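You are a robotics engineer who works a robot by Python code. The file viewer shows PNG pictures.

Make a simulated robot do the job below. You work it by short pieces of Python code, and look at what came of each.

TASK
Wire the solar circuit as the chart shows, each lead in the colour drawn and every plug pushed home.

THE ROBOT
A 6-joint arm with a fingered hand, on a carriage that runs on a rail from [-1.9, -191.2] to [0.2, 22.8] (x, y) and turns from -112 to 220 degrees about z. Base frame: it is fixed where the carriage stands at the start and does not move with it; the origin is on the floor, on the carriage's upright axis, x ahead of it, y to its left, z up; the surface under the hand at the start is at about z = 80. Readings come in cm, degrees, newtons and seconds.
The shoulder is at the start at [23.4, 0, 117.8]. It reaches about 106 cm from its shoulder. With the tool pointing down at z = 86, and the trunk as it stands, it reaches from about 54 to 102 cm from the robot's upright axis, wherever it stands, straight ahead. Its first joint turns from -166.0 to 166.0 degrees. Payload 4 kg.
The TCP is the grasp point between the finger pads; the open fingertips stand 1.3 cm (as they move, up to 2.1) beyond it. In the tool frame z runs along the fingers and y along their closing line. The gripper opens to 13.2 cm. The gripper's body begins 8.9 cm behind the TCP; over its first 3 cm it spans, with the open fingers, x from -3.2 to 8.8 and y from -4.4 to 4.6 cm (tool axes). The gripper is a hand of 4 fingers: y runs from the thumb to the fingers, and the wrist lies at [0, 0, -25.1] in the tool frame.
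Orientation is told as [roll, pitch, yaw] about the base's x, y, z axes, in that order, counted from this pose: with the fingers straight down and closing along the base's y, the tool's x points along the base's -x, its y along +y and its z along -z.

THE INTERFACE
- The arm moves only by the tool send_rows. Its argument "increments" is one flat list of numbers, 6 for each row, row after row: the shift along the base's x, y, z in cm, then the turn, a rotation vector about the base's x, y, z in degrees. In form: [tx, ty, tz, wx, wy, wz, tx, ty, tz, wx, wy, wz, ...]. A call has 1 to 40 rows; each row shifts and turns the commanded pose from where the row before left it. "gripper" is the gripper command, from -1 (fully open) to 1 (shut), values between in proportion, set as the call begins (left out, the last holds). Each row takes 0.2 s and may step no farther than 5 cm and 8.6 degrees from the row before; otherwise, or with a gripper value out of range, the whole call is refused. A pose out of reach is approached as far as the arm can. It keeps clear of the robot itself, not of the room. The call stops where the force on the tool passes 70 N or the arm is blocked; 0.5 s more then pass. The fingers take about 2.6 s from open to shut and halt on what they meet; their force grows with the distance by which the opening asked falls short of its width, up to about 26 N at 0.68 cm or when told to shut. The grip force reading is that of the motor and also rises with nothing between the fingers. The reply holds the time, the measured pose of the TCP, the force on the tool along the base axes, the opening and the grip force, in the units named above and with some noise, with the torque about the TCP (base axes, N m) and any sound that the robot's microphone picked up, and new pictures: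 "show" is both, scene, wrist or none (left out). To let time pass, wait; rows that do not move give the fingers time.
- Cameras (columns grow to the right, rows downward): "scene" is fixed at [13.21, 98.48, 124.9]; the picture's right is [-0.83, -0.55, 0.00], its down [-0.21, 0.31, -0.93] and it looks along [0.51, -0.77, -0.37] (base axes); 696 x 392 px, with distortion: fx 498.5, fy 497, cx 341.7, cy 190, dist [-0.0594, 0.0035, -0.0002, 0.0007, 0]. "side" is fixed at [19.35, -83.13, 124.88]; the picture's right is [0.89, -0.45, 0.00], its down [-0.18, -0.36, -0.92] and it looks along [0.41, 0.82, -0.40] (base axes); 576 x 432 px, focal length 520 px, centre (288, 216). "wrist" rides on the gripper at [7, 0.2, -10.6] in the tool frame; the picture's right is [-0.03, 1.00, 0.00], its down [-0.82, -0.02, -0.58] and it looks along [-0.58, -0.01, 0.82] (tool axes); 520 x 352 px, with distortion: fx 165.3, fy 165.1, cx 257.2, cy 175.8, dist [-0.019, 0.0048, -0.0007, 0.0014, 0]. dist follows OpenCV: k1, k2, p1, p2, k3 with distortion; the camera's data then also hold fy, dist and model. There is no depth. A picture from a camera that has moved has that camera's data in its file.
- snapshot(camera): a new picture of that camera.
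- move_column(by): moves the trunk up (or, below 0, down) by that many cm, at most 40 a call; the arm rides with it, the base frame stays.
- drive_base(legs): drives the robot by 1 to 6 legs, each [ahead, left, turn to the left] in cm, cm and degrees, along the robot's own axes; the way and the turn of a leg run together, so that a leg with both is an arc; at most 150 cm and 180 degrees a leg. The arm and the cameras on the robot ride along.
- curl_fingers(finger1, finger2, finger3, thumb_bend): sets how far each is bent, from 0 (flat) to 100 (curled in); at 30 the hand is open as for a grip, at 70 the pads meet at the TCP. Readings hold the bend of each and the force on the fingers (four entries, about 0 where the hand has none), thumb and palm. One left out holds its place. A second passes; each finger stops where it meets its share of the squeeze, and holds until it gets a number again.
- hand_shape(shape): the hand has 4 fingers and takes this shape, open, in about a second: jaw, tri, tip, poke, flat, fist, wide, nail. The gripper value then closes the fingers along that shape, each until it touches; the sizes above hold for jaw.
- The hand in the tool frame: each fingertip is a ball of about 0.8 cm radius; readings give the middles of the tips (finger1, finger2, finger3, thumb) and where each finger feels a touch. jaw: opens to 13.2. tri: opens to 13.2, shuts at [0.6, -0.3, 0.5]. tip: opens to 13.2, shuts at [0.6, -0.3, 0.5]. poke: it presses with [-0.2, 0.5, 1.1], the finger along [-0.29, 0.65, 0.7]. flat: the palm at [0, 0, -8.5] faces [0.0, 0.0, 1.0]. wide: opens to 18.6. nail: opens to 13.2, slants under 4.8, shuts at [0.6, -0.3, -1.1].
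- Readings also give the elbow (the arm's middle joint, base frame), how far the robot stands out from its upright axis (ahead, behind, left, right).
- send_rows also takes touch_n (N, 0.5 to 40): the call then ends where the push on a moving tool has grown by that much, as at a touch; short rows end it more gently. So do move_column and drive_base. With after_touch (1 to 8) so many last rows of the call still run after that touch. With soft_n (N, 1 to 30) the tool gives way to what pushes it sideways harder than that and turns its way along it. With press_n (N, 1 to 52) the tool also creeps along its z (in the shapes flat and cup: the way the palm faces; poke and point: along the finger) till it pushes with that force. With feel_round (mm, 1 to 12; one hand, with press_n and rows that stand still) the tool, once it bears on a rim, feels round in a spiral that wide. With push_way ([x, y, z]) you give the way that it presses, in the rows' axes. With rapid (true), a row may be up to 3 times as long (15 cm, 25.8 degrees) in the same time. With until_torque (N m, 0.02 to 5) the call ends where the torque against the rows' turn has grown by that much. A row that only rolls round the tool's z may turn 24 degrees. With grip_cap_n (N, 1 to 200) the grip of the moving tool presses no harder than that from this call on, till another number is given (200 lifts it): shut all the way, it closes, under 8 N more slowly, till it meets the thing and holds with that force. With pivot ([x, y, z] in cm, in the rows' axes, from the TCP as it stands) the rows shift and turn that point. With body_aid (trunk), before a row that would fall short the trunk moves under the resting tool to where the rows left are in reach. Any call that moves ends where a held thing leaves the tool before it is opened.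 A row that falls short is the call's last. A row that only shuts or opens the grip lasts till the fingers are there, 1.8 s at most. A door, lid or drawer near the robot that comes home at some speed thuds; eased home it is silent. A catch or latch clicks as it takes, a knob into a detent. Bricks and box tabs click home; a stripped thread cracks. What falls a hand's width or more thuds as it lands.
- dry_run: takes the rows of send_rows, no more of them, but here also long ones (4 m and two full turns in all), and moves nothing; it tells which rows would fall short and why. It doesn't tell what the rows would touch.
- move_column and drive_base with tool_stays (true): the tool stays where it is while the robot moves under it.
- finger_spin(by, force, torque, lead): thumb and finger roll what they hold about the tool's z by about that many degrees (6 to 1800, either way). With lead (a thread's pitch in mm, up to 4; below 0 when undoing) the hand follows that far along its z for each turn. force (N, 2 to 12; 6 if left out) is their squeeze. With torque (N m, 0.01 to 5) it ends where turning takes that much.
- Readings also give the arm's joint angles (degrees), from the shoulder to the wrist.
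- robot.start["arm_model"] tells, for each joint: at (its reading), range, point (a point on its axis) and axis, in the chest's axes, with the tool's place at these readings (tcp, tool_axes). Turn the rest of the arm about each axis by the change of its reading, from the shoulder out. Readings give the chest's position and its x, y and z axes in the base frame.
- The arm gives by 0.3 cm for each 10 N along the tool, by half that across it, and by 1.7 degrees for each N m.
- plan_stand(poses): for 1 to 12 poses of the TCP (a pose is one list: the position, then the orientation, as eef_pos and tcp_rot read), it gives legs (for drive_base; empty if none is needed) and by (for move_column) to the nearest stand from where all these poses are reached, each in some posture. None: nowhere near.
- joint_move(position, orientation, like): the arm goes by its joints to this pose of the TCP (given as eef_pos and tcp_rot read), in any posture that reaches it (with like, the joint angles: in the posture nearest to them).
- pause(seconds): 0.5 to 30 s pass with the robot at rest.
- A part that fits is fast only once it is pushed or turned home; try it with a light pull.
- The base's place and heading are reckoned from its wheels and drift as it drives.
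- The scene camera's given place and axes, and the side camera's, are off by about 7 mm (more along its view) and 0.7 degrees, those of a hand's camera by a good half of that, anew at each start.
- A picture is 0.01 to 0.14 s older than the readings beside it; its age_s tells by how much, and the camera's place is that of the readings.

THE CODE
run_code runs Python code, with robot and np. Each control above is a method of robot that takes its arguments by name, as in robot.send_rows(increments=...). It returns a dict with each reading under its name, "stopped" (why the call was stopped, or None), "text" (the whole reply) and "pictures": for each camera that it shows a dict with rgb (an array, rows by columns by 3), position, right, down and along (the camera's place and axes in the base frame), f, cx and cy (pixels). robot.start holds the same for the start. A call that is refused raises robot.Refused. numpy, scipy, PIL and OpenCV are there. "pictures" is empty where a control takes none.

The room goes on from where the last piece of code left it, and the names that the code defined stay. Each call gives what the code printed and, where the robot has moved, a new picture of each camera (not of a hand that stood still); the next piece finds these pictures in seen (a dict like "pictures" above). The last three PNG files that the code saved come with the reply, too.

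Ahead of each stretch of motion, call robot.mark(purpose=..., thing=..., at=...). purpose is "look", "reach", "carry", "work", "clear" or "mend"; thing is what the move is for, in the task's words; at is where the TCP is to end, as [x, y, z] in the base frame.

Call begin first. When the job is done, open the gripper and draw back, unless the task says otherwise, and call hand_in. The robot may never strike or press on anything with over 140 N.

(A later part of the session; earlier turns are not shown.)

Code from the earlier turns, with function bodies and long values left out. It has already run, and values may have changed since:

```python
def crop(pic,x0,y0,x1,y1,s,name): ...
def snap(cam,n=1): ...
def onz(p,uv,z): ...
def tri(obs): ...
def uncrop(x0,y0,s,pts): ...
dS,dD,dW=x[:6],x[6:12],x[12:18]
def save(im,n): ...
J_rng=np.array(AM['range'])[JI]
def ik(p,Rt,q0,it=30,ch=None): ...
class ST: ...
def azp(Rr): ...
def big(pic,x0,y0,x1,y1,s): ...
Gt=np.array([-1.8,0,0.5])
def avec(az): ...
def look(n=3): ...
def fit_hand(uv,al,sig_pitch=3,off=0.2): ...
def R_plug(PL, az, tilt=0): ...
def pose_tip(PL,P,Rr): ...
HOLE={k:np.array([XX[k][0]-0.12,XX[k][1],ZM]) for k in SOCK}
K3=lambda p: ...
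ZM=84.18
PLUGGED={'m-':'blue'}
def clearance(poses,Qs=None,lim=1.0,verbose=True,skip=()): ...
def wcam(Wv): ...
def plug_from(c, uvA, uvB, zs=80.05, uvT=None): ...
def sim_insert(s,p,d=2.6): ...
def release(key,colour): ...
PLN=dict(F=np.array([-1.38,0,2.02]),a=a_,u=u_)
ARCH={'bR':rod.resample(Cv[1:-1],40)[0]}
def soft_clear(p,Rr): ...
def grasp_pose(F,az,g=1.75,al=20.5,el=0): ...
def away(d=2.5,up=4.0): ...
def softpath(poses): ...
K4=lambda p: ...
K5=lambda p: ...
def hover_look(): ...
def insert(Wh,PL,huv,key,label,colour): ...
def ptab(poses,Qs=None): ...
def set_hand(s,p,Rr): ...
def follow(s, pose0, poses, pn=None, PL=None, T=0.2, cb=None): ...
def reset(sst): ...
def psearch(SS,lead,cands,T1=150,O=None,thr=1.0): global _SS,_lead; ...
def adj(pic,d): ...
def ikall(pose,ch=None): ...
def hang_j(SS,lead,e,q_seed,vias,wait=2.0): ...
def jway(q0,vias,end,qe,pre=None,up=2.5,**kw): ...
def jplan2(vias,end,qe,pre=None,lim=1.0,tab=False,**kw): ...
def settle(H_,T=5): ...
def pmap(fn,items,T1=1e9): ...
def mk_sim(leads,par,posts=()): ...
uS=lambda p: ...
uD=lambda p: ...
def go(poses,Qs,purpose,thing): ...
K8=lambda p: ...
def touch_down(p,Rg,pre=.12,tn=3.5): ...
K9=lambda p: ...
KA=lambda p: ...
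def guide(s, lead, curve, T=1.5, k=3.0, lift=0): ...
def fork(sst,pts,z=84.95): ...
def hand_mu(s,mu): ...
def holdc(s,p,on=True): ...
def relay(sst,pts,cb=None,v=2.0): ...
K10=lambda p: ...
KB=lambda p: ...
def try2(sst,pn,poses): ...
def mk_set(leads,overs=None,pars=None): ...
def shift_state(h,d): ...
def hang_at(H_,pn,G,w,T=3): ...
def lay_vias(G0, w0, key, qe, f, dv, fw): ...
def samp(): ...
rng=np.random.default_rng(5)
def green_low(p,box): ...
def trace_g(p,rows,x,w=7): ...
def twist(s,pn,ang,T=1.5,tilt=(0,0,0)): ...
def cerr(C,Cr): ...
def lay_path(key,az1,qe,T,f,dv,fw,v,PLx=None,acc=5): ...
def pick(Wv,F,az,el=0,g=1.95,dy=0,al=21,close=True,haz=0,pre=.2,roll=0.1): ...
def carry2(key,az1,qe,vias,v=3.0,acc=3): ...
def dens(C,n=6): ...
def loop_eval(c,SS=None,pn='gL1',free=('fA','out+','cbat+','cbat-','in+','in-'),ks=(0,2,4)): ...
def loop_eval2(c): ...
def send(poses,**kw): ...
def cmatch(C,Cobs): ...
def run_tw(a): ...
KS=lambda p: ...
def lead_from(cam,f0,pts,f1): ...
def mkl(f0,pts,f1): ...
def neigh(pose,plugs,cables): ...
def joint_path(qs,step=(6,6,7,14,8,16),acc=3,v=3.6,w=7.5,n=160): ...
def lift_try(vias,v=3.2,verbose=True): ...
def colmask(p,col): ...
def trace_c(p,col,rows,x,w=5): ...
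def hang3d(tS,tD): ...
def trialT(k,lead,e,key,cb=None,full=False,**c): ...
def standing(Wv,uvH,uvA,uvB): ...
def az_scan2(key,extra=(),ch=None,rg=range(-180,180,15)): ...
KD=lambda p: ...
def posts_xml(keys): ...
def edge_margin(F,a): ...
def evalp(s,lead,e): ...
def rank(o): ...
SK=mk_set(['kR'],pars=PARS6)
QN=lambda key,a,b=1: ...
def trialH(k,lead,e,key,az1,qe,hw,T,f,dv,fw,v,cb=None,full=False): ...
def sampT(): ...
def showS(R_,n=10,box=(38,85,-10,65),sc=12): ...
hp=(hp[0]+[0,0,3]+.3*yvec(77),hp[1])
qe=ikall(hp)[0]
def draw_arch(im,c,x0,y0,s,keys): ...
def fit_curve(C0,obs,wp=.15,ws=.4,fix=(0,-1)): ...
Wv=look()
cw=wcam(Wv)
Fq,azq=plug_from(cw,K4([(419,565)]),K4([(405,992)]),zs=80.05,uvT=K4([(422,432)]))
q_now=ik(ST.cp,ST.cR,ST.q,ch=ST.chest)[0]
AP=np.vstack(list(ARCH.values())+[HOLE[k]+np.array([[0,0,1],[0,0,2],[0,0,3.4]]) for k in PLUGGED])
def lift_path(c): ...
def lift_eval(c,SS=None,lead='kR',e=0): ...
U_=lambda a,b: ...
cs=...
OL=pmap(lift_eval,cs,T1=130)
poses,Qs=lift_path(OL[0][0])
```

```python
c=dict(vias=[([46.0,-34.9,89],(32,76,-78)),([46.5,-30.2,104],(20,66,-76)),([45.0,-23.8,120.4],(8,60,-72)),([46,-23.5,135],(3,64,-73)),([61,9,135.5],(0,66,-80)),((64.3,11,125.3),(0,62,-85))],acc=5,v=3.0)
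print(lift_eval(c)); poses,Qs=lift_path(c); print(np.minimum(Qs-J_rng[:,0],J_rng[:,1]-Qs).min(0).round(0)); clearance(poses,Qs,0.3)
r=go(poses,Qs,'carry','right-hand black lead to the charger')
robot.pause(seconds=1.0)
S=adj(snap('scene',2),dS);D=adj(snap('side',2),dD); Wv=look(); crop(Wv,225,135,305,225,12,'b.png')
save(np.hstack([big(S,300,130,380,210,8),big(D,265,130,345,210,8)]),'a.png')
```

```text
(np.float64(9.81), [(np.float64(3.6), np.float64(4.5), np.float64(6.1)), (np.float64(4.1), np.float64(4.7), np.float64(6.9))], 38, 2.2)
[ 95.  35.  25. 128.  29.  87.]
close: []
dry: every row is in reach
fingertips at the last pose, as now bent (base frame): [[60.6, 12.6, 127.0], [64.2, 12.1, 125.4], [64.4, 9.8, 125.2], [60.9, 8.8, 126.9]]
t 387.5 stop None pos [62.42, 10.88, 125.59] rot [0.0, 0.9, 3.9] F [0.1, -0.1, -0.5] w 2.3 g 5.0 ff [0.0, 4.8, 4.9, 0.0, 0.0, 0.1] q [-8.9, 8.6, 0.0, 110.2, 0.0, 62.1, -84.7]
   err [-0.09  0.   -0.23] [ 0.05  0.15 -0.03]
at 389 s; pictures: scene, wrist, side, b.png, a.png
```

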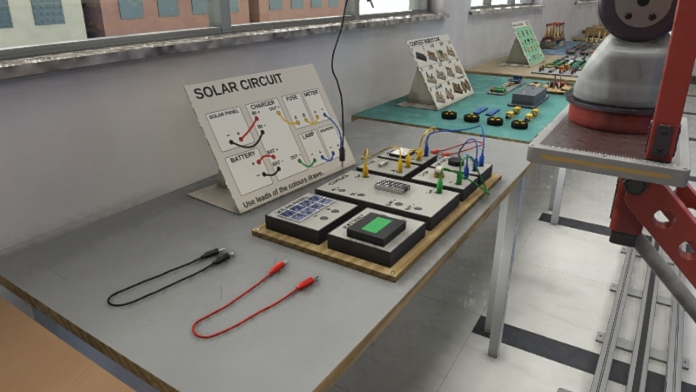

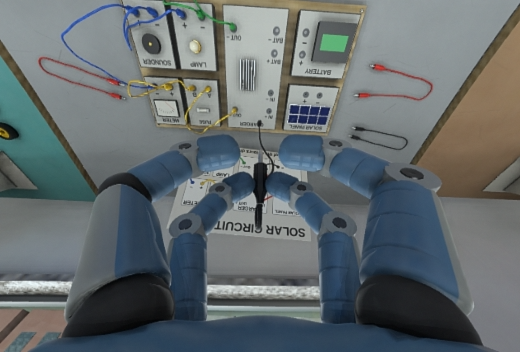

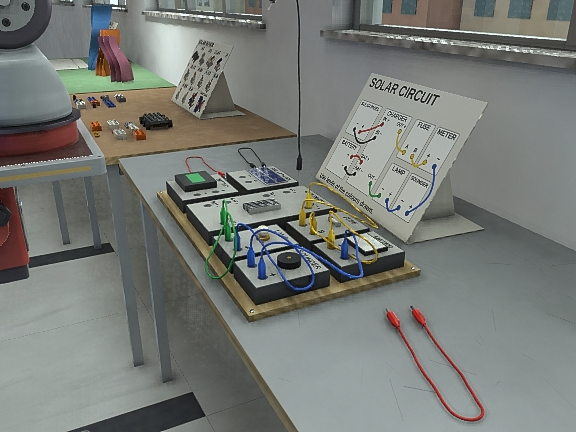

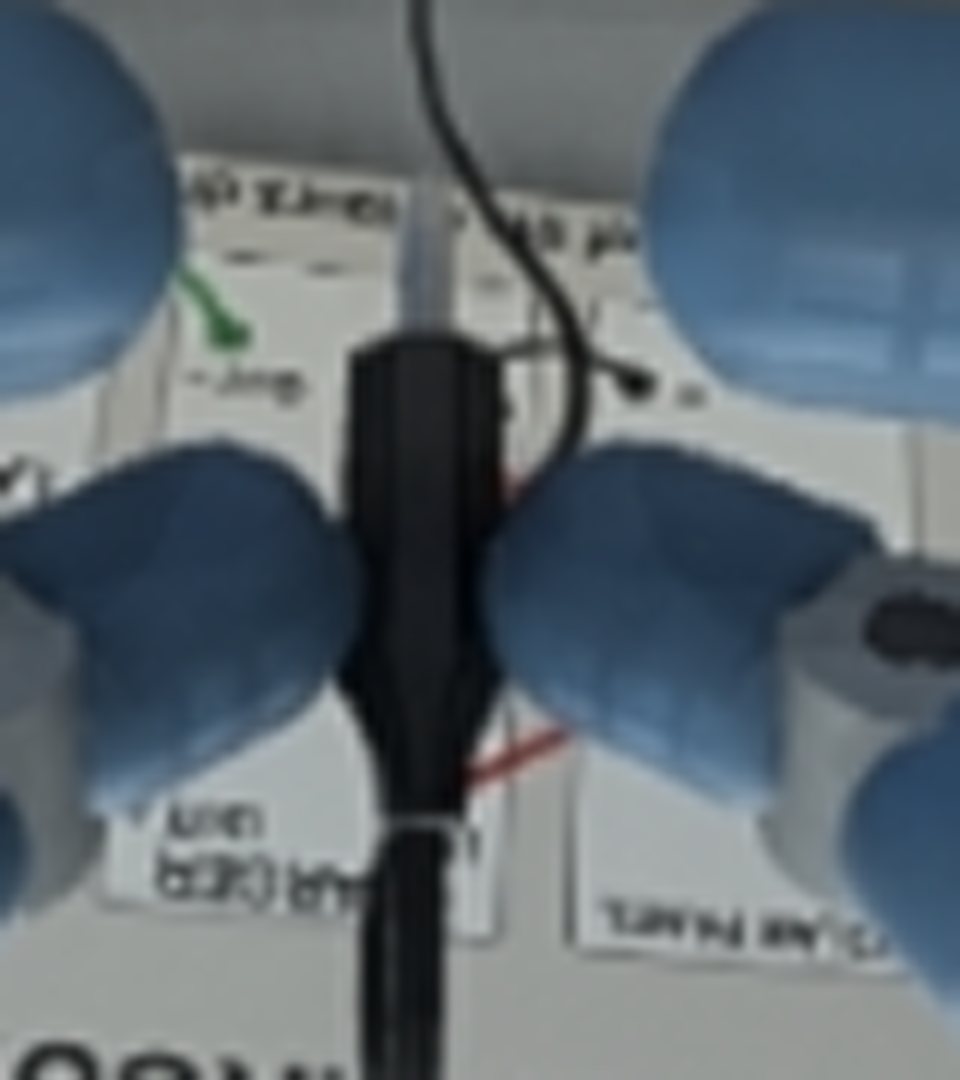

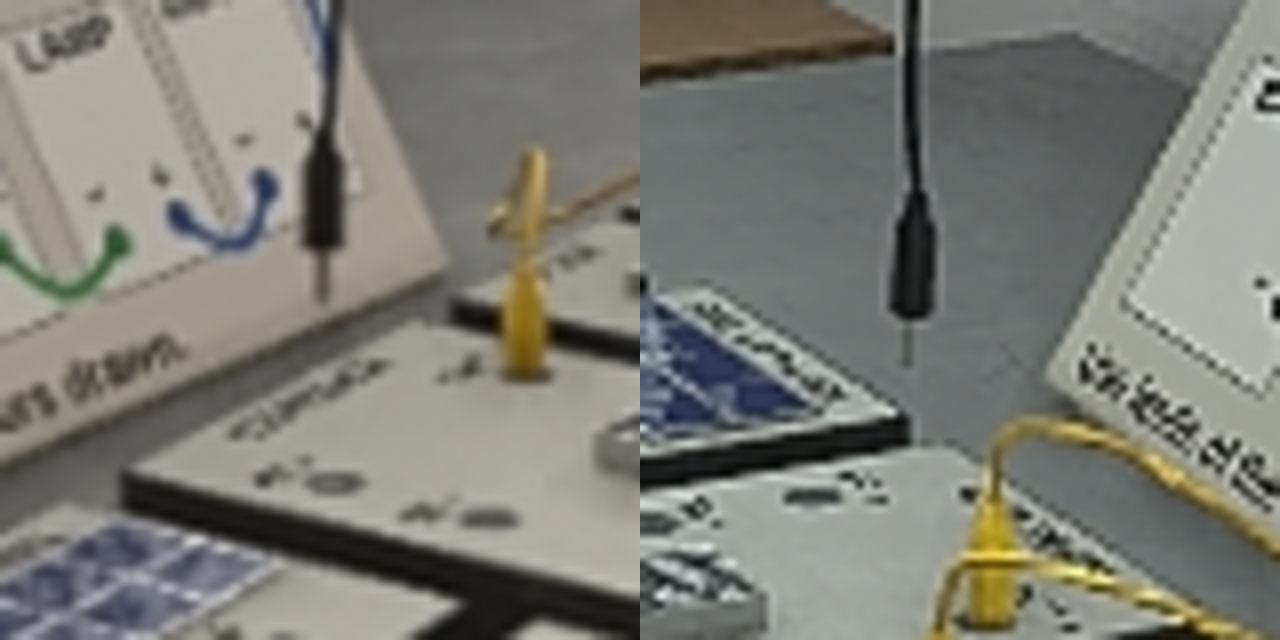

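```python
S=adj(snap('scene',2),dS);D=adj(snap('side',2),dD)
tp=tri([(S,uncrop(300,130,8,[(322,300)])[0]),(D,uncrop(265,130,8,[(268,365)])[0])]); print(tp); tipR=tp[0]
tS=trace_c(S,'k',range(158,1,-1),340.5,4); tD=trace_c(D,'k',range(166,4,-6),299,4); Cr=hang3d(tS,tD)[::-1]; print(Cr[::3].round(1).tolist())
PL=fit_hand(K4([(428,175),(427,337),(np.nan,np.nan),(422,820)]),24)
Hn=hang_at([ (h[0],h[1],h[2],h[3]) for h in hang_j(SK,'kR',0,np.array([66.,81,78,33,82,-77]),[((47,-32,100),(20,62,-76)),((48,-24,122),(5,58,-76)),((60,0,135),(0,62,-80))],wait=.5)[0]],'kR0',ST.cp+ST.cR@Gt,ST.q[3:],T=3)
q_now=ik(ST.cp,ST.cR,ST.q,ch=ST.chest)[0]; G_now=ST.cp+ST.cR@Gt
HT=[]
for k,ang in zip([0,1,2,3,4,5,0,3],[0,0,0,-10,10,0,-30,30]):
    s=reset(Hn[k][:2]); twist(s,'kR0',ang); h=settle([(s,s.state(),Hn[k][2],Hn[k][3])],3)[0]; C=reset(h[:2]).curve('kR'); HT.append((h,tipR-C[-1])); print(k,ang,np.sqrt((cerr(C,Cr)**2).mean()).round(2),C[-1].round(1),C[8].round(1))
```

```text
(array([70.01, 12.  , 88.47]), [array([0.11, 0.19]), array([ 0.11, -0.19])])
[[69.0, 11.1, 121.7], [69.5, 11.4, 118.5], [70.1, 12.5, 115.1], [70.5, 13.3, 111.5], [70.2, 12.4, 108.1], [69.7, 11.3, 104.8], [69.5, 10.9, 101.1], [69.2, 10.9, 97.4], [69.7, 10.9, 93.5]]
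F [-1.08 -0.07  2.22] pitch 28.1 yaw 1.4 g 1.94 tip [-0.33 -0.04  3.63] res [ 0.2   1.69 -0.22 -2.08  0.07  0.98  0.4   1.36]
0 0 0.46 [69.7 11.4 86.2] [ 69.5  13.1 110.3]
1 0 0.51 [70.3 11.2 87.3] [ 70.2  13.4 111.2]
2 0 0.47 [70.  11.4 86.5] [ 69.8  13.5 110.4]
3 -10 1.01 [70.1 12.1 86.7] [ 69.7  14.8 110.5]
4 10 0.64 [69.5 10.7 86.2] [ 69.5  12.1 110.3]
5 0 0.48 [70.  11.4 86.5] [ 69.8  13.5 110.5]
0 -30 1.88 [69.  13.6 86.4] [ 68.4  15.2 110.5]
3 30 1.52 [69.8  8.6 86.7] [ 70.4  11.3 110.5]
at 391 s; pictures: none, as the robot has not moved
```

```python
def trialT(k,lead,e,key,cb=None,full=False,**c):
    h,d=HT[k]; h=shift_state(h,d); s=reset(h[:2]); pn=lead+str(e)
    poses,Qs=lay_path(key,PLx=PLN,**c); n=len(poses)
    ps=[(p+d*(1-min(1,max(0,(i-5)/(n-9)))),R_) for i,(p,R_) in enumerate(poses)]
    follow(s,h[2],ps,pn,cb=cb); s.wait(.4)
    set_hand(s,[0,0,200],np.eye(3)); sim_insert(s,pn)
    PLUGGED[key]='x'; o=evalp(s,lead,e); del PLUGGED[key]; o['n']=n; return o
trial=trialT
qeK=QN('bat-',-90)
cands=[dict(e=0,key='bat-',az1=-90,qe=qeK,T=[U_(69.8,70.6),U_(9.8,11.8),U_(84.2,85.2)],f=[.3,.7],dv=(rng.normal(0,1.5,(2,3))+[[1,0,0],[1.5,0,0]]).round(1).tolist(),fw=[U_(.2,.4),U_(.6,.9)],v=U_(2.2,2.6)) for i in range(200)]
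O3=psearch(list(range(8)),'kR',cands,T1=100,thr=2); showS(O3,6)
c=dict(O3[0][1]); c.pop('e'); poses,Qs=lay_path(**c); ptab(poses,Qs)
```

```text
36 tried; all good 36
0 3.88 {'e': 0, 'key': 'bat-', 'az1': -90, 'T': [70.2, 10.4, 85.1], 'dv': [[1.2, -0.8, -0.9], [-1.6, -0.6, -1.9]], 'fw': [0.3, 0.7], 'v': 2.5} 21 
     F [69.4 12.5 84.6] [0.6 0.4] az [-47, -48, -48, -54, -50, -49, -46, -46] clr (2.53, 'box9') soft 1.0
1 3.85 {'e': 0, 'key': 'bat-', 'az1': -90, 'T': [69.9, 10.3, 84.5], 'dv': [[-1.6, -2.9, -0.9], [0.1, -0.8, -1.4]], 'fw': [0.3, 0.8], 'v': 2.5} 23 
     F [68.9 12.2 84.6] [0.7 0.5] az [-48, -51, -50, -57, -51, -49, -50, -48] clr (1.9, 'box9') soft 1.1
2 3.83 {'e': 0, 'key': 'bat-', 'az1': -90, 'T': [70.2, 10.0, 84.7], 'dv': [[1.0, -1.2, -1.9], [1.0, -1.0, -0.6]], 'fw': [0.3, 0.7], 'v': 2.4} 22 
     F [69.9 12.1 84.6] [0.6 0.4] az [-47, -48, -50, -51, -55, -47, -43, -49] clr (2.45, 'box9') soft 1.0
3 3.83 {'e': 0, 'key': 'bat-', 'az1': -90, 'T': [69.9, 10.5, 84.4], 'dv': [[1.2, -1.4, 1.6], [0.8, 2.5, -1.3]], 'fw': [0.3, 0.8], 'v': 2.4} 23 
     F [69.  12.8 84.6] [0.3 0.4] az [-50, -49, -51, -53, -53, -48, -52, -48] clr (2.93, 'box9') soft 1.2
4 3.82 {'e': 0, 'key': 'bat-', 'az1': -90, 'T': [69.8, 10.4, 84.7], 'dv': [[-0.7, -0.8, -2.0], [3.2, 2.4, -2.8]], 'fw': [0.3, 0.7], 'v': 2.5} 21 
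     F [69.3 12.7 84.6] [0.9 0.5] az [-49, -46, -55, -56, -60, -47, -50, -54] clr (2.15, 'box9') soft 1.2
5 3.82 {'e': 0, 'key': 'bat-', 'az1': -90, 'T': [70.5, 10.2, 84.3], 'dv': [[2.7, 0.4, -0.5], [2.5, -1.5, -1.9]], 'fw': [0.3, 0.9], 'v': 2.4} 23 
     F [69.9 12.5 84.6] [0.5 0.3] az [-45, -48, -47, -50, -52, -47, -48, -48] clr (2.82, 'box9') soft 1.0
0 [ 64.34  10.79 124.83] [-176.   89.] roll -0 [ -9.   9. 110.  -0.  62. -85.]
1 [ 64.41  10.37 123.89] [-177.   88.] roll -0 [ -8.  10. 111.  -0.  62. -85.]
2 [ 64.42   9.86 122.45] [-177.   86.] roll -1 [ -8.  11. 111.  -1.  61. -85.]
3 [ 64.25   9.63 120.49] [-174.   86.] roll -2 [ -8.  13. 113.  -2.  58. -86.]
4 [ 63.78   9.92 118.09] [-168.   87.] roll -5 [-10.  13. 116.  -6.  53. -88.]
5 [ 63.13  10.5  115.8 ] [-161.   88.] roll -7 [-12.  13. 120. -10.  47. -90.]
6 [ 62.32  11.25 113.71] [-154.   89.] roll -9 [-14.  14. 124. -13.  42. -91.]
7 [ 61.34  12.08 111.65] [-147.   90.] roll -10 [-16.  14. 128. -17.  36. -93.]
8 [ 60.23  12.83 109.45] [-140.   90.] roll -11 [-17.  16. 131. -21.  31. -95.]
9 [ 58.91  13.62 107.36] [-133.   90.] roll -11 [-18.  17. 135. -24.  25. -97.]
10 [ 57.47  14.47 105.35] [-126.   90.] roll -11 [-19.  18. 138. -28.  20. -98.]
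11 [ 56.24  15.22 103.2 ] [-120.   91.] roll -10 [ -20.   20.  140.  -32.   14. -100.]
12 [ 54.98  15.98 101.09] [-114.   92.] roll -9 [ -20.   23.  142.  -35.    9. -102.]
13 [53.57 16.82 99.12] [-109.   93.] roll -8 [ -19.   26.  144.  -39.    3. -103.]
14 [52.59 17.76 97.07] [-103.   97.] roll -6 [ -18.   29.  145.  -44.   -4. -105.]
15 [51.95 18.63 95.5 ] [-99. 101.] roll -5 [ -15.   33.  145.  -49.  -11. -107.]
16 [51.33 19.52 93.97] [-95. 106.] roll -4 [ -13.   37.  145.  -54.  -17. -108.]
17 [50.74 20.37 92.41] [-92. 111.] roll -2 [ -10.   41.  144.  -59.  -24. -110.]
18 [50.2  20.97 91.07] [-91. 116.] roll -2 [  -8.   45.  143.  -62.  -29. -112.]
19 [49.96 21.21 89.89] [-90. 118.] roll -1 [  -7.   48.  143.  -62.  -31. -114.]
20 [49.88 21.26 89.05] [-90. 118.] roll -1 [  -7.   50.  142.  -61.  -32. -115.]
21 [49.85 21.27 88.63] [-90. 118.] roll -1 [  -7.   51.  142.  -60.  -32. -116.]
at 391 s; pictures: a.png
```

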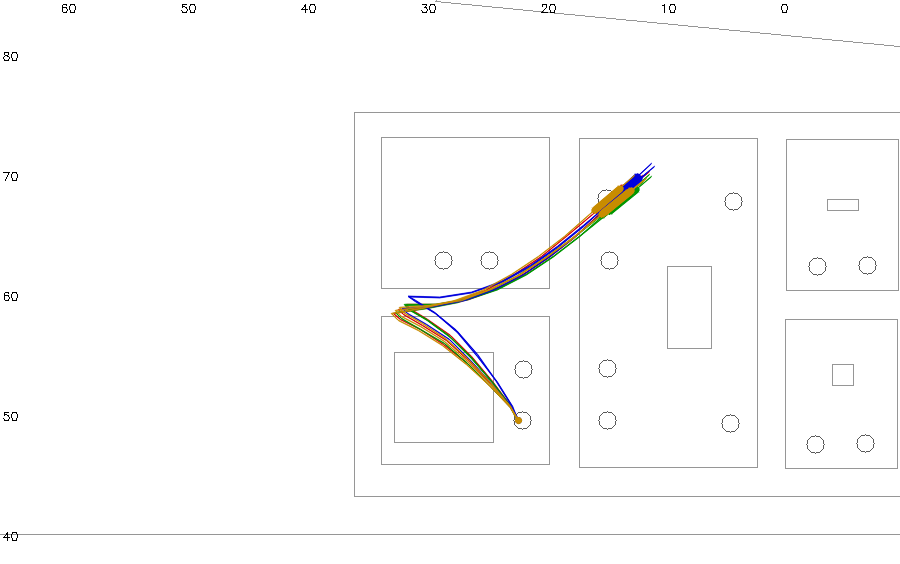

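```python
c['T']=[69.8,10.3,85.0]; poses,Qs=lay_path(**c); poses[-1]=pose_tip(PL,HOLE['bat-']+[0.1,-0.15,1.0],R_plug(PL,-90))
print(np.minimum(Qs-J_rng[:,0],J_rng[:,1]-Qs).min(0).round(0),np.abs(Qs[:,4]).min()); w=clearance(poses,Qs,1.5); softpath(poses)
if not w or min(v[0] for v in w.values())>.7:
    r=go(poses,Qs,'carry','black plug to BATTERY -'); Wh=hover_look()
    save(np.hstack([big(ST.S,300,150,440,240,5),big(ST.D,180,140,330,230,5)]),'b.png')
```

```text
[144.  67.   2. 102.  53.  56.] 3.450876482155126
close: []
soft [35, 34, 33, 31, 29, 27, 25, 24, 22, 21, 19, 17, 15, 14, 13, 13, 12, 9, 7, 6, 5, 5]
dry: every row is in reach
fingertips at the last pose, as now bent (base frame): [[48.2, 17.2, 88.4], [48.9, 21.2, 88.6], [51.2, 21.2, 88.6], [52.0, 17.3, 88.3]]
t 395.9 stop None pos [50.11, 19.52, 88.37] rot [-1.7, -27.8, 90.6] F [0.3, -0.1, -0.4] w 2.3 g 4.6 ff [0.0, 4.9, 4.8, 0.0, 0.0, 0.0] q [-6.9, 50.4, 0.0, 141.7, -59.7, -32.1, -116.2]
   err [0.15 0.23 0.15] [-0.28 -0.14 -0.2 ]
at 396 s; pictures: scene, wrist, side, a.png, b.png
```

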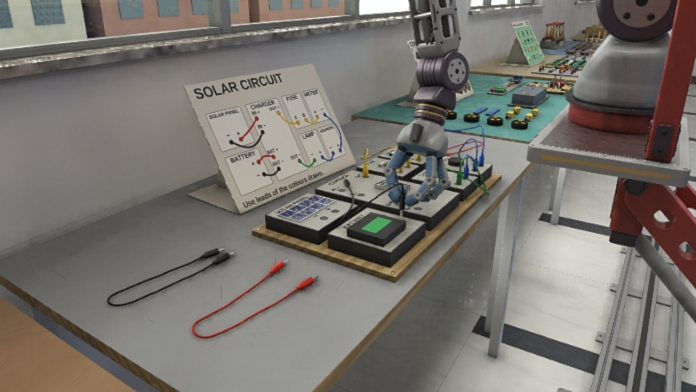

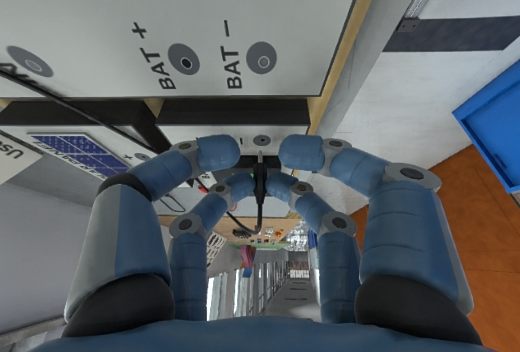

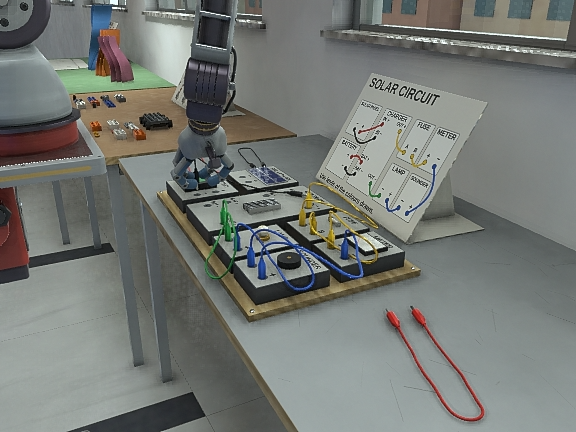

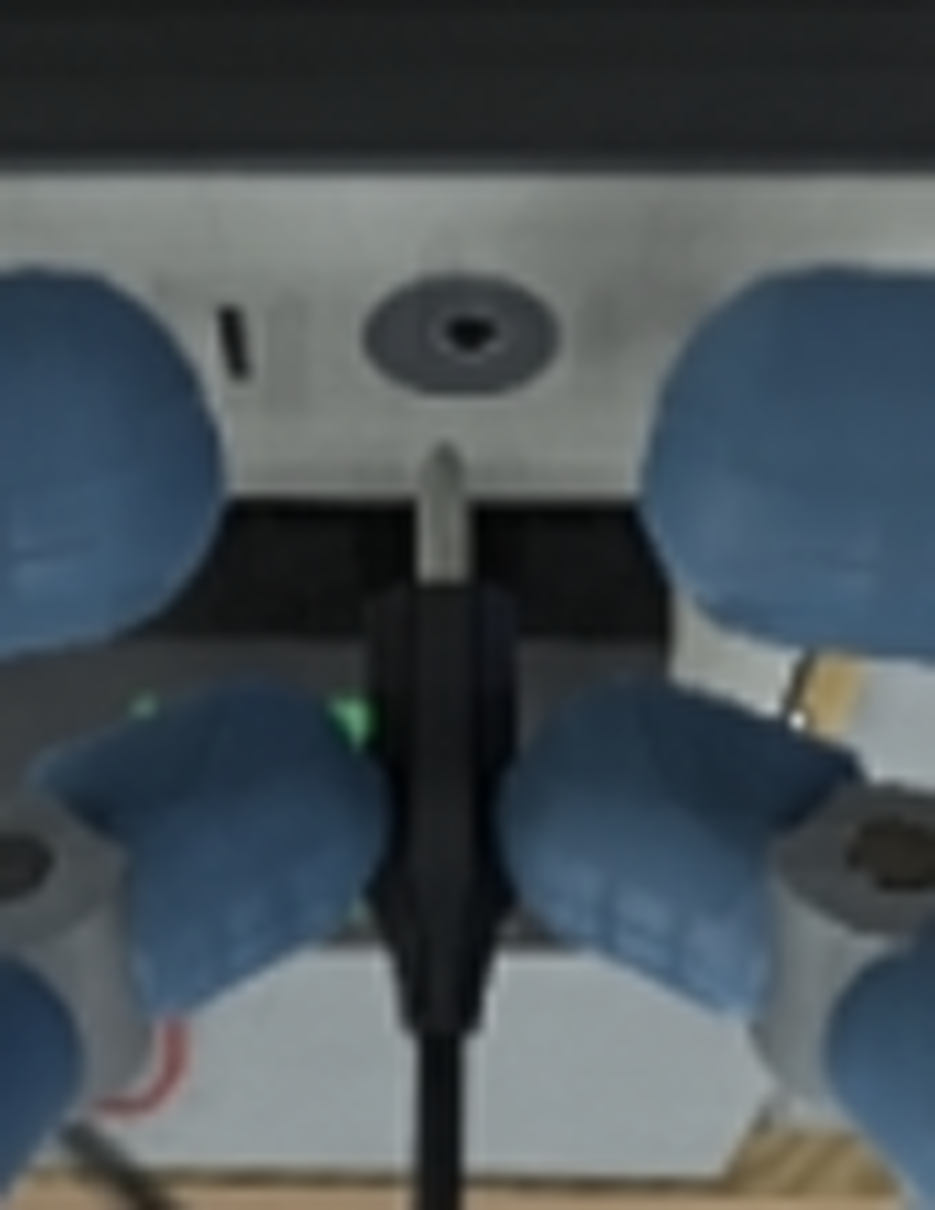

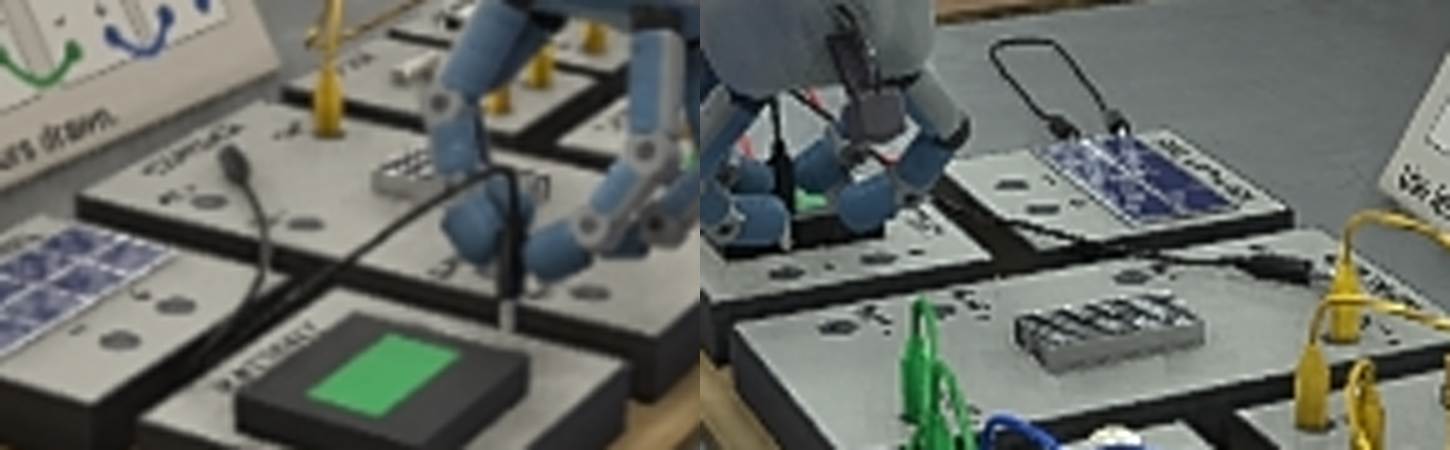

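```python
cw=wcam(Wh); crop(Wh,160,30,290,85,8,'b.png')
print(tri([(ST.S,uncrop(300,150,5,[(231,152)])[0]),(ST.D,uncrop(180,140,5,[(608,275)])[0])]),tri([(ST.S,uncrop(300,150,5,[(243,182)])[0]),(ST.D,uncrop(180,140,5,[(540,262)])[0])]))
PL=fit_hand(K3([(445,440),(444,580),(np.nan,np.nan),(441,1028)]),27)
print('bore',onz(cw,K3([(468,331)]),ZM),HOLE['bat-'],'block edge',onz(cw,K3([(600,500)]),ZM),onz(cw,K3([(670,600)]),ZM+1))
ok=insert(Wh,PL,K3([(468,331)]),'bat-','BATTERY -','black'); print(ok)
```

```text
(array([69.75,  9.94, 84.77]), [array([0.21, 0.34]), array([ 0.22, -0.35])]) (array([67.64, 12.44, 84.73]), [array([-0.18, -0.29]), array([-0.19,  0.29])])
F [-1.08 -0.09  2.21] pitch 27.9 yaw 1.2 g 1.94 tip [-0.33 -0.06  3.63] res [ 0.12  0.57 -0.14 -0.76  0.05  0.39  0.17  0.29]
bore [[50.02 21.41 84.18]] [49.97 21.44 84.18] block edge [[48.77 23.93 84.18]] [[48.12 24.12 85.18]]
hole [49.94 21.16 84.1 ] tip [50.12 21.27 85.17] d [-0.18 -0.11 -1.07] axis [ 0.01 -0.   -1.  ] zoff 0.12
t 398.2 stop stopped in row 6: the force on the tool changed by as much as was asked; the commanded pose now lies on the row's line, as far along as the tool got pos [49.81, 19.12, 86.62] rot [-1.5, -28.1, 90.7] F [0.9, 0.3, 0.9] w 2.3 g 5.0 ff [0.0, 5.4, 5.3, 0.0, 0.0, 0.0] q [-6.4, 53.4, 0.0, 140.6, -58.6, -33.1, -118.8]
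   err [ 0.   -0.05  0.02] [-0.21 -0.36 -0.01]
depth 0.53
t 399.3 stop None pos [49.89, 19.13, 86.0] rot [-1.6, -28.3, 90.9] F [-0.3, 0.5, 6.4] w 2.3 g 6.1 ff [0.0, 6.0, 6.5, 0.0, 0.0, 0.1] q [-6.0, 54.4, 0.0, 140.2, -58.3, -33.5, -119.7]
   err [0.08 0.01 0.15] [ 0.2  -0.09  0.15]
   mean [0.31, 0.16, 6.48] tip [50.02 21.14 82.97] [None, [-1.9, 0.51, 0.42], [-1.92, -0.61, 0.41], None] [[-1.71, 1.13, 0.48], [-1.83, -1.1, 0.44]] [] []
depth 1.15 [0.0, 6.0, 6.5, 0.0, 0.0, 0.1]
curl 64.5 bend [70.0, 63.0, 63.0, 52.0] ff [0.1, 0.0, 0.0, 0.1, 0.0, 0.1] F [0.2, 0.02, 2.0] [[1.79, 1.7, -1.34], [-1.78, 1.95, 0.54], [-1.76, -1.93, 0.5], [1.87, -2.0, -1.12]] None None
t 401.3 stop None pos [50.04, 19.31, 87.58] rot [0.3, -22.0, 89.6] F [0.4, -0.5, 0.7] w 2.28 g 0.0 ff [0.0, 0.0, 0.0, 0.0, 0.0, 0.0] q [-10.7, 49.4, 0.0, 140.4, -58.4, -25.6, -112.1]
   err [0.1  0.03 0.02] [ 0.    0.28 -0.28]
curl 71 bend [70.0, 69.0, 69.0, 98.0] ff [0.0, 8.7, 8.4, 0.1, 0.1, 0.0] F [-0.16, -0.01, 1.23] [[1.79, 1.7, -1.34], [-1.85, 0.95, 0.67], [-1.84, -0.97, 0.62], [1.87, -2.0, -1.12]] [None, [-1.89, 0.4, 0.72], [-1.86, -0.42, 0.74], None] None
   HEARD snap
t 404.1 stop None pos [49.96, 19.4, 86.68] rot [0.3, -22.6, 89.6] F [-0.1, 0.8, 16.0] w 2.29 g 13.0 ff [0.0, 12.5, 13.1, 0.0, 0.1, 0.0] q [-10.4, 51.3, 0.0, 139.9, -56.8, -26.8, -114.4]
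   err [0.02 0.12 0.52] [ 0.6   0.28 -0.28]
   mean [-0.17, 0.83, 16.77] tip [50.01 21.1  83.46] [None, [-1.75, 0.42, 0.6], [-1.79, -0.48, 0.6], None] [[-1.78, 0.94, 0.51], [-1.85, -0.99, 0.53]] ['heard'] []
HEARD ['snap']
True
at 404 s; pictures: scene, wrist, side, b.png, a.png
```

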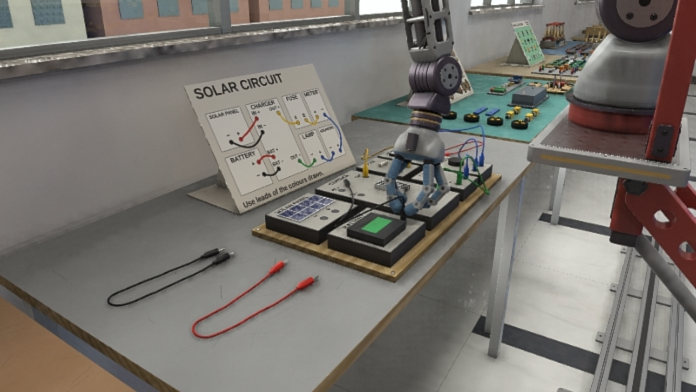

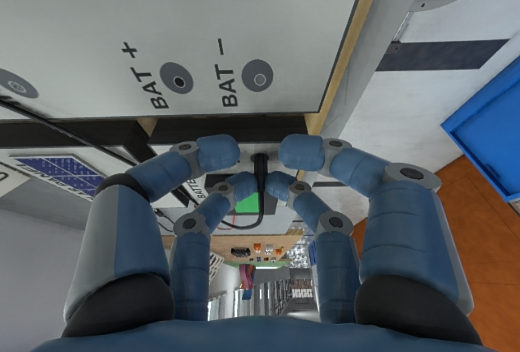

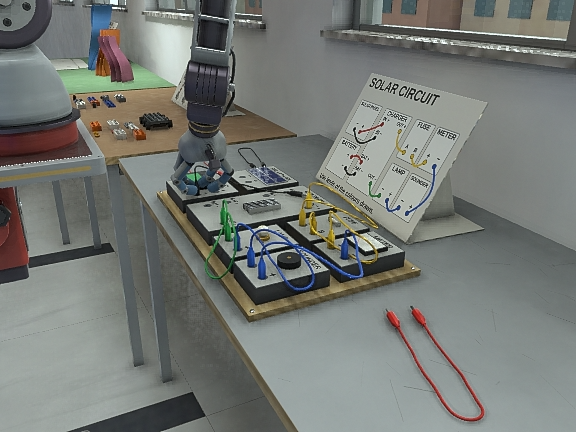

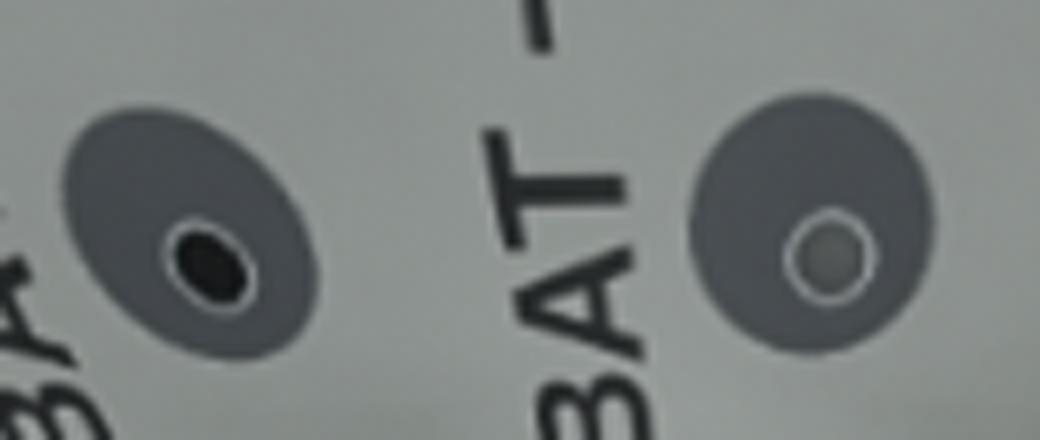

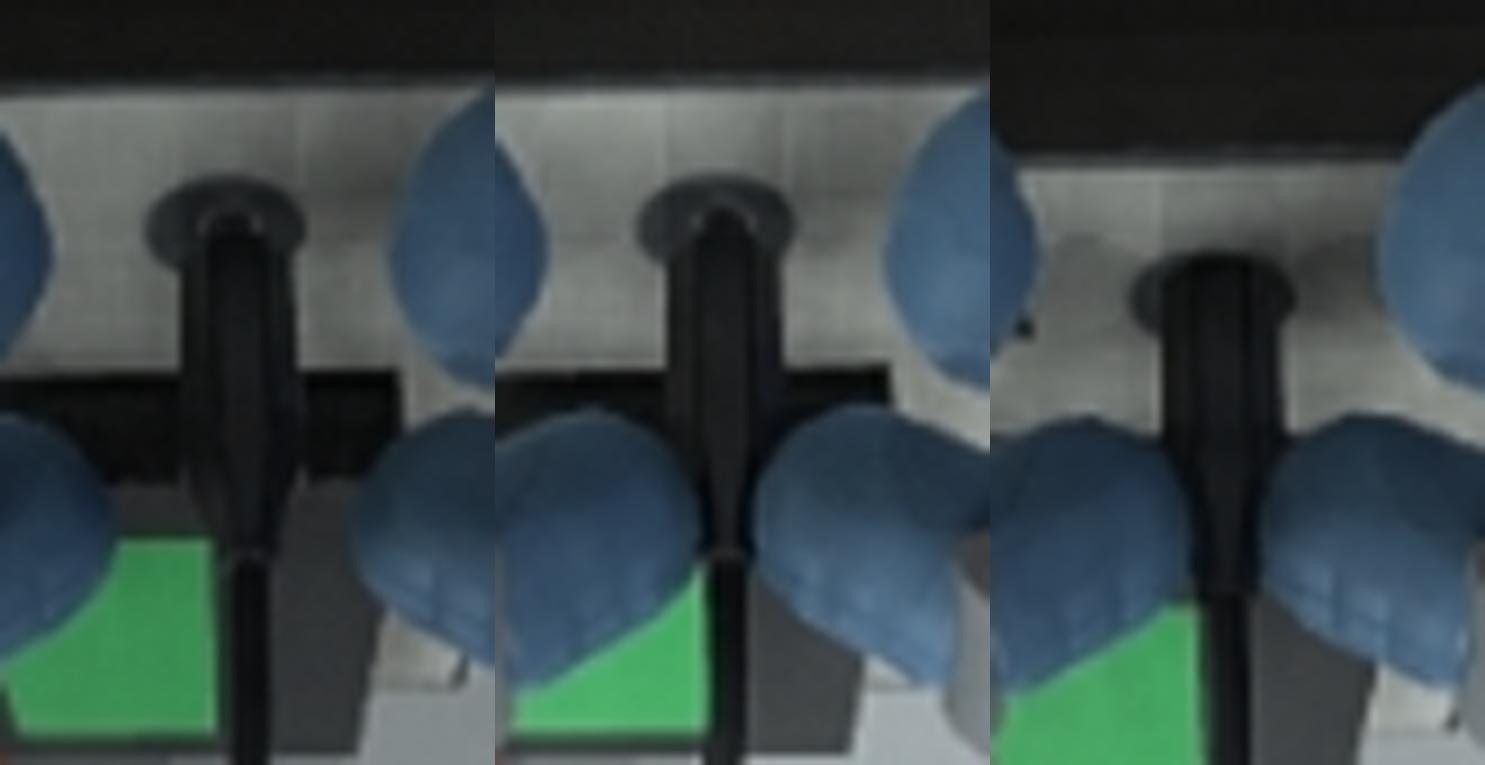

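```python
b=onz(cw,uncrop(160,30,8,[(830,258),(210,267)]),ZM); print(b,HOLE['cbat-'],HOLE['cbat+']); HOLE['cbat-'],HOLE['cbat+']=b; HOLE['bat-']=np.array([50.0,21.3,ZM])
Wv=release('bat-','black')
Sx=adj(snap('scene',2),dS);Dx=adj(snap('side',2),dD)
save(np.hstack([big(Sx,310,160,420,235,7),big(Dx,195,150,320,225,7)]),'b.png')
ARCH['k']=dens(np.array([[50,21.3,88],[50.5,21.8,89.8],[53,24,88.7],[56,27,86.5],[59,29.5,84]]),3)
Fg=np.array([69.75,9.95,84.73]); azg=-50
hp=grasp_pose(Fg,azg,g=1.95,al=25); print(soft_clear(*hp)); clearance([hp],lim=2.5); hp=(hp[0]+[0,0,3],hp[1]); print(ikall(hp),ST.q)
```

```text
[[49.93 14.65 84.18]
 [54.33 14.6  84.18]] [49.93 14.37 84.18] [54.25 14.34 84.18]
t 405.0 stop None pos [49.94, 19.37, 87.09] rot [0.4, -21.9, 89.5] F [0.0, 0.6, -0.7] w 2.28 g 5.0 ff [0.2, 5.3, 4.5, 0.0, 0.1, 0.0] q [-10.7, 50.3, 0.0, 140.2, -57.4, -25.9, -113.3]
   err [ 0.    0.09 -0.17] [-0.1   0.37 -0.34]
curl 64 bend [70.0, 64.0, 64.0, 52.0] ff [0.1, 0.1, 0.0, 0.1, 0.0, 0.1] F [-0.02, 0.09, -0.11] [[1.79, 1.7, -1.34], [-1.8, 1.77, 0.61], [-1.87, -1.9, 0.53], [1.87, -2.0, -1.12]] None None
4.370404433434686
close: [(('dist', 'box3'), (-0.02, 0)), (('tip', 'box3'), (0.05, 0)), (('mid', 'box3'), (0.75, 0)), (('mid', 'box9'), (1.56, 0)), (('dist', 'box9'), (1.77, 0)), (('prox', 'box3'), (1.88, 0)), (('prox', 'box9'), (2.21, 0)), (('prox', 'box1'), (2.38, 0))]
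[array([-34.74,  65.51, 115.82, -95.88,  65.13, -88.54]), array([-34.74,  65.51, 115.82,  84.12, -65.13,  91.46])] [ -10.7   50.3  140.2  -57.5  -25.9 -113.2]
at 406 s; pictures: scene, wrist, side, a.png, b.png
```

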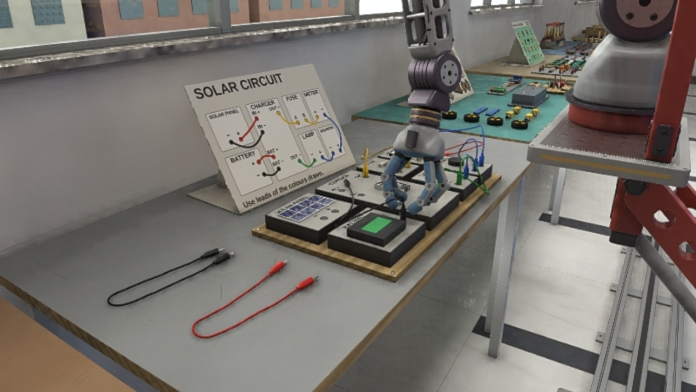

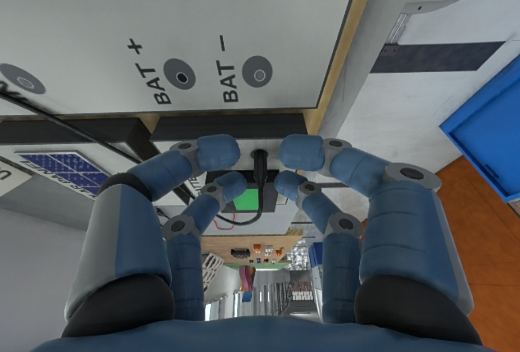

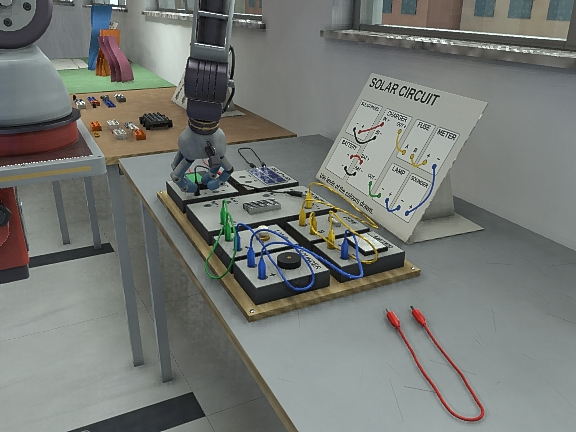

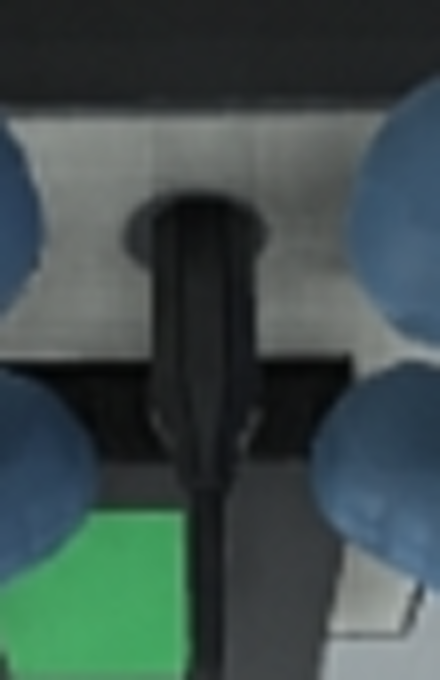

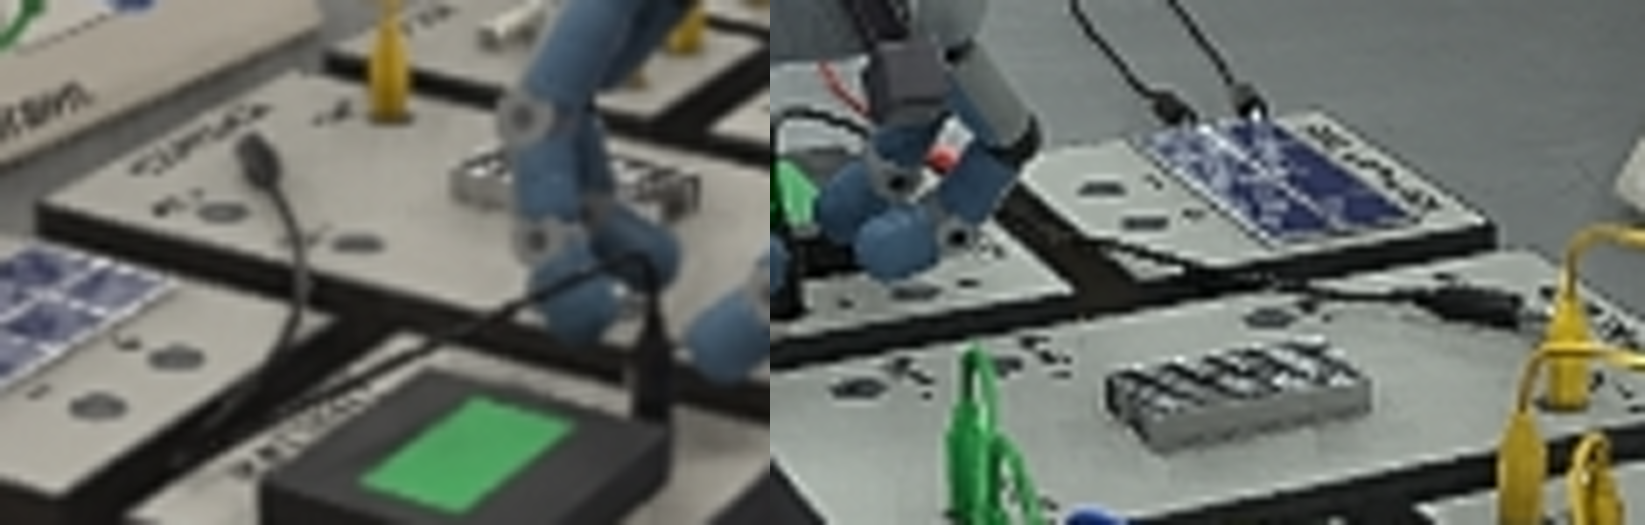

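```python
qe=ikall(hp)[0]
poses,Qs=jplan2([((59,15.5,94.5),(-76,20,-101))],hp,qe,pre=away(1.5,4.5),up=2.5,v=3.2,w=8.2,acc=3,tab=True)
r=go(poses,Qs,'reach','second plug of the right-hand black lead')
Wv=look(); crop(Wv,225,135,305,225,12,'a.png')
```

```text
rows 16 margin [129.  52.   5.  68.  50.  57.] q6 nearest 0: 3.9 end [-35.  66. 116. -96.  65. -89.]
close: [(('tip', 'plug bat-'), (0.75, 0))]
soft [1, 1, 3, 4, 5, 6, 8, 9, 10, 11, 11, 9, 8, 6, 6, 5]
0 [49.97 20.89 88.4 ] [-90. 112.] roll 0 [ -10.   49.  141.  -59.  -25. -112.]
1 [50.05 20.28 90.22] [-90. 112.] roll -0 [  -9.   45.  142.  -64.  -24. -108.]
2 [50.93 19.14 91.95] [-87. 107.] roll -2 [ -10.   41.  142.  -70.  -18. -104.]
3 [52.36 18.41 92.45] [-83. 101.] roll -3 [ -13.   39.  140.  -71.  -11. -103.]
4 [53.84 17.71 92.85] [-79.  94.] roll -5 [ -16.   37.  139.  -72.   -4. -103.]
5 [55.52 16.94 93.33] [-75.  87.] roll -6 [ -19.   37.  137.  -73.    4. -102.]
6 [57.1  16.2  93.75] [-72.  79.] roll -6 [ -22.   37.  135.  -75.   11. -102.]
7 [58.64 15.47 94.01] [-69.  72.] roll -6 [ -25.   38.  133.  -76.   19. -101.]
8 [60.11 14.75 93.71] [-66.  65.] roll -5 [ -27.   40.  131.  -79.   26. -100.]
9 [61.62 14.11 93.16] [-63.  57.] roll -4 [-29.  43. 128. -82.  33. -98.]
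10 [63.13 13.45 92.55] [-60.  50.] roll -3 [-31.  47. 126. -85.  40. -96.]
11 [64.65 12.82 91.96] [-57.  43.] roll -2 [-33.  51. 124. -87.  47. -94.]
12 [66.21 12.18 91.35] [-54.  36.] roll -1 [-34.  55. 122. -91.  54. -93.]
13 [67.75 11.61 90.45] [-52.  29.] roll -0 [-34.  60. 119. -94.  61. -91.]
14 [68.39 11.48 88.95] [-50.  26.] roll -0 [-35.  64. 117. -95.  64. -89.]
15 [68.5  11.44 87.95] [-50.  25.] roll 0 [-35.  66. 116. -96.  65. -89.]
dry: every row is in reach
fingertips at the last pose, as now bent (base frame): [[67.0, 10.5, 92.0], [67.2, 10.4, 87.9], [69.9, 12.8, 87.9], [70.1, 12.8, 91.9]]
t 410.1 stop None pos [68.69, 11.37, 89.76] rot [0.2, 64.9, 129.6] F [-0.3, 0.5, -0.2] w 2.34 g 0.0 ff [0.0, 0.0, 0.1, 0.0, 0.0, 0.0] q [-34.7, 65.5, 0.0, 115.3, -94.9, 64.9, -89.2]
   err [-0.    0.16 -0.03] [ 0.02  0.13 -0.58]
at 410 s; pictures: scene, wrist, side, a.png
```

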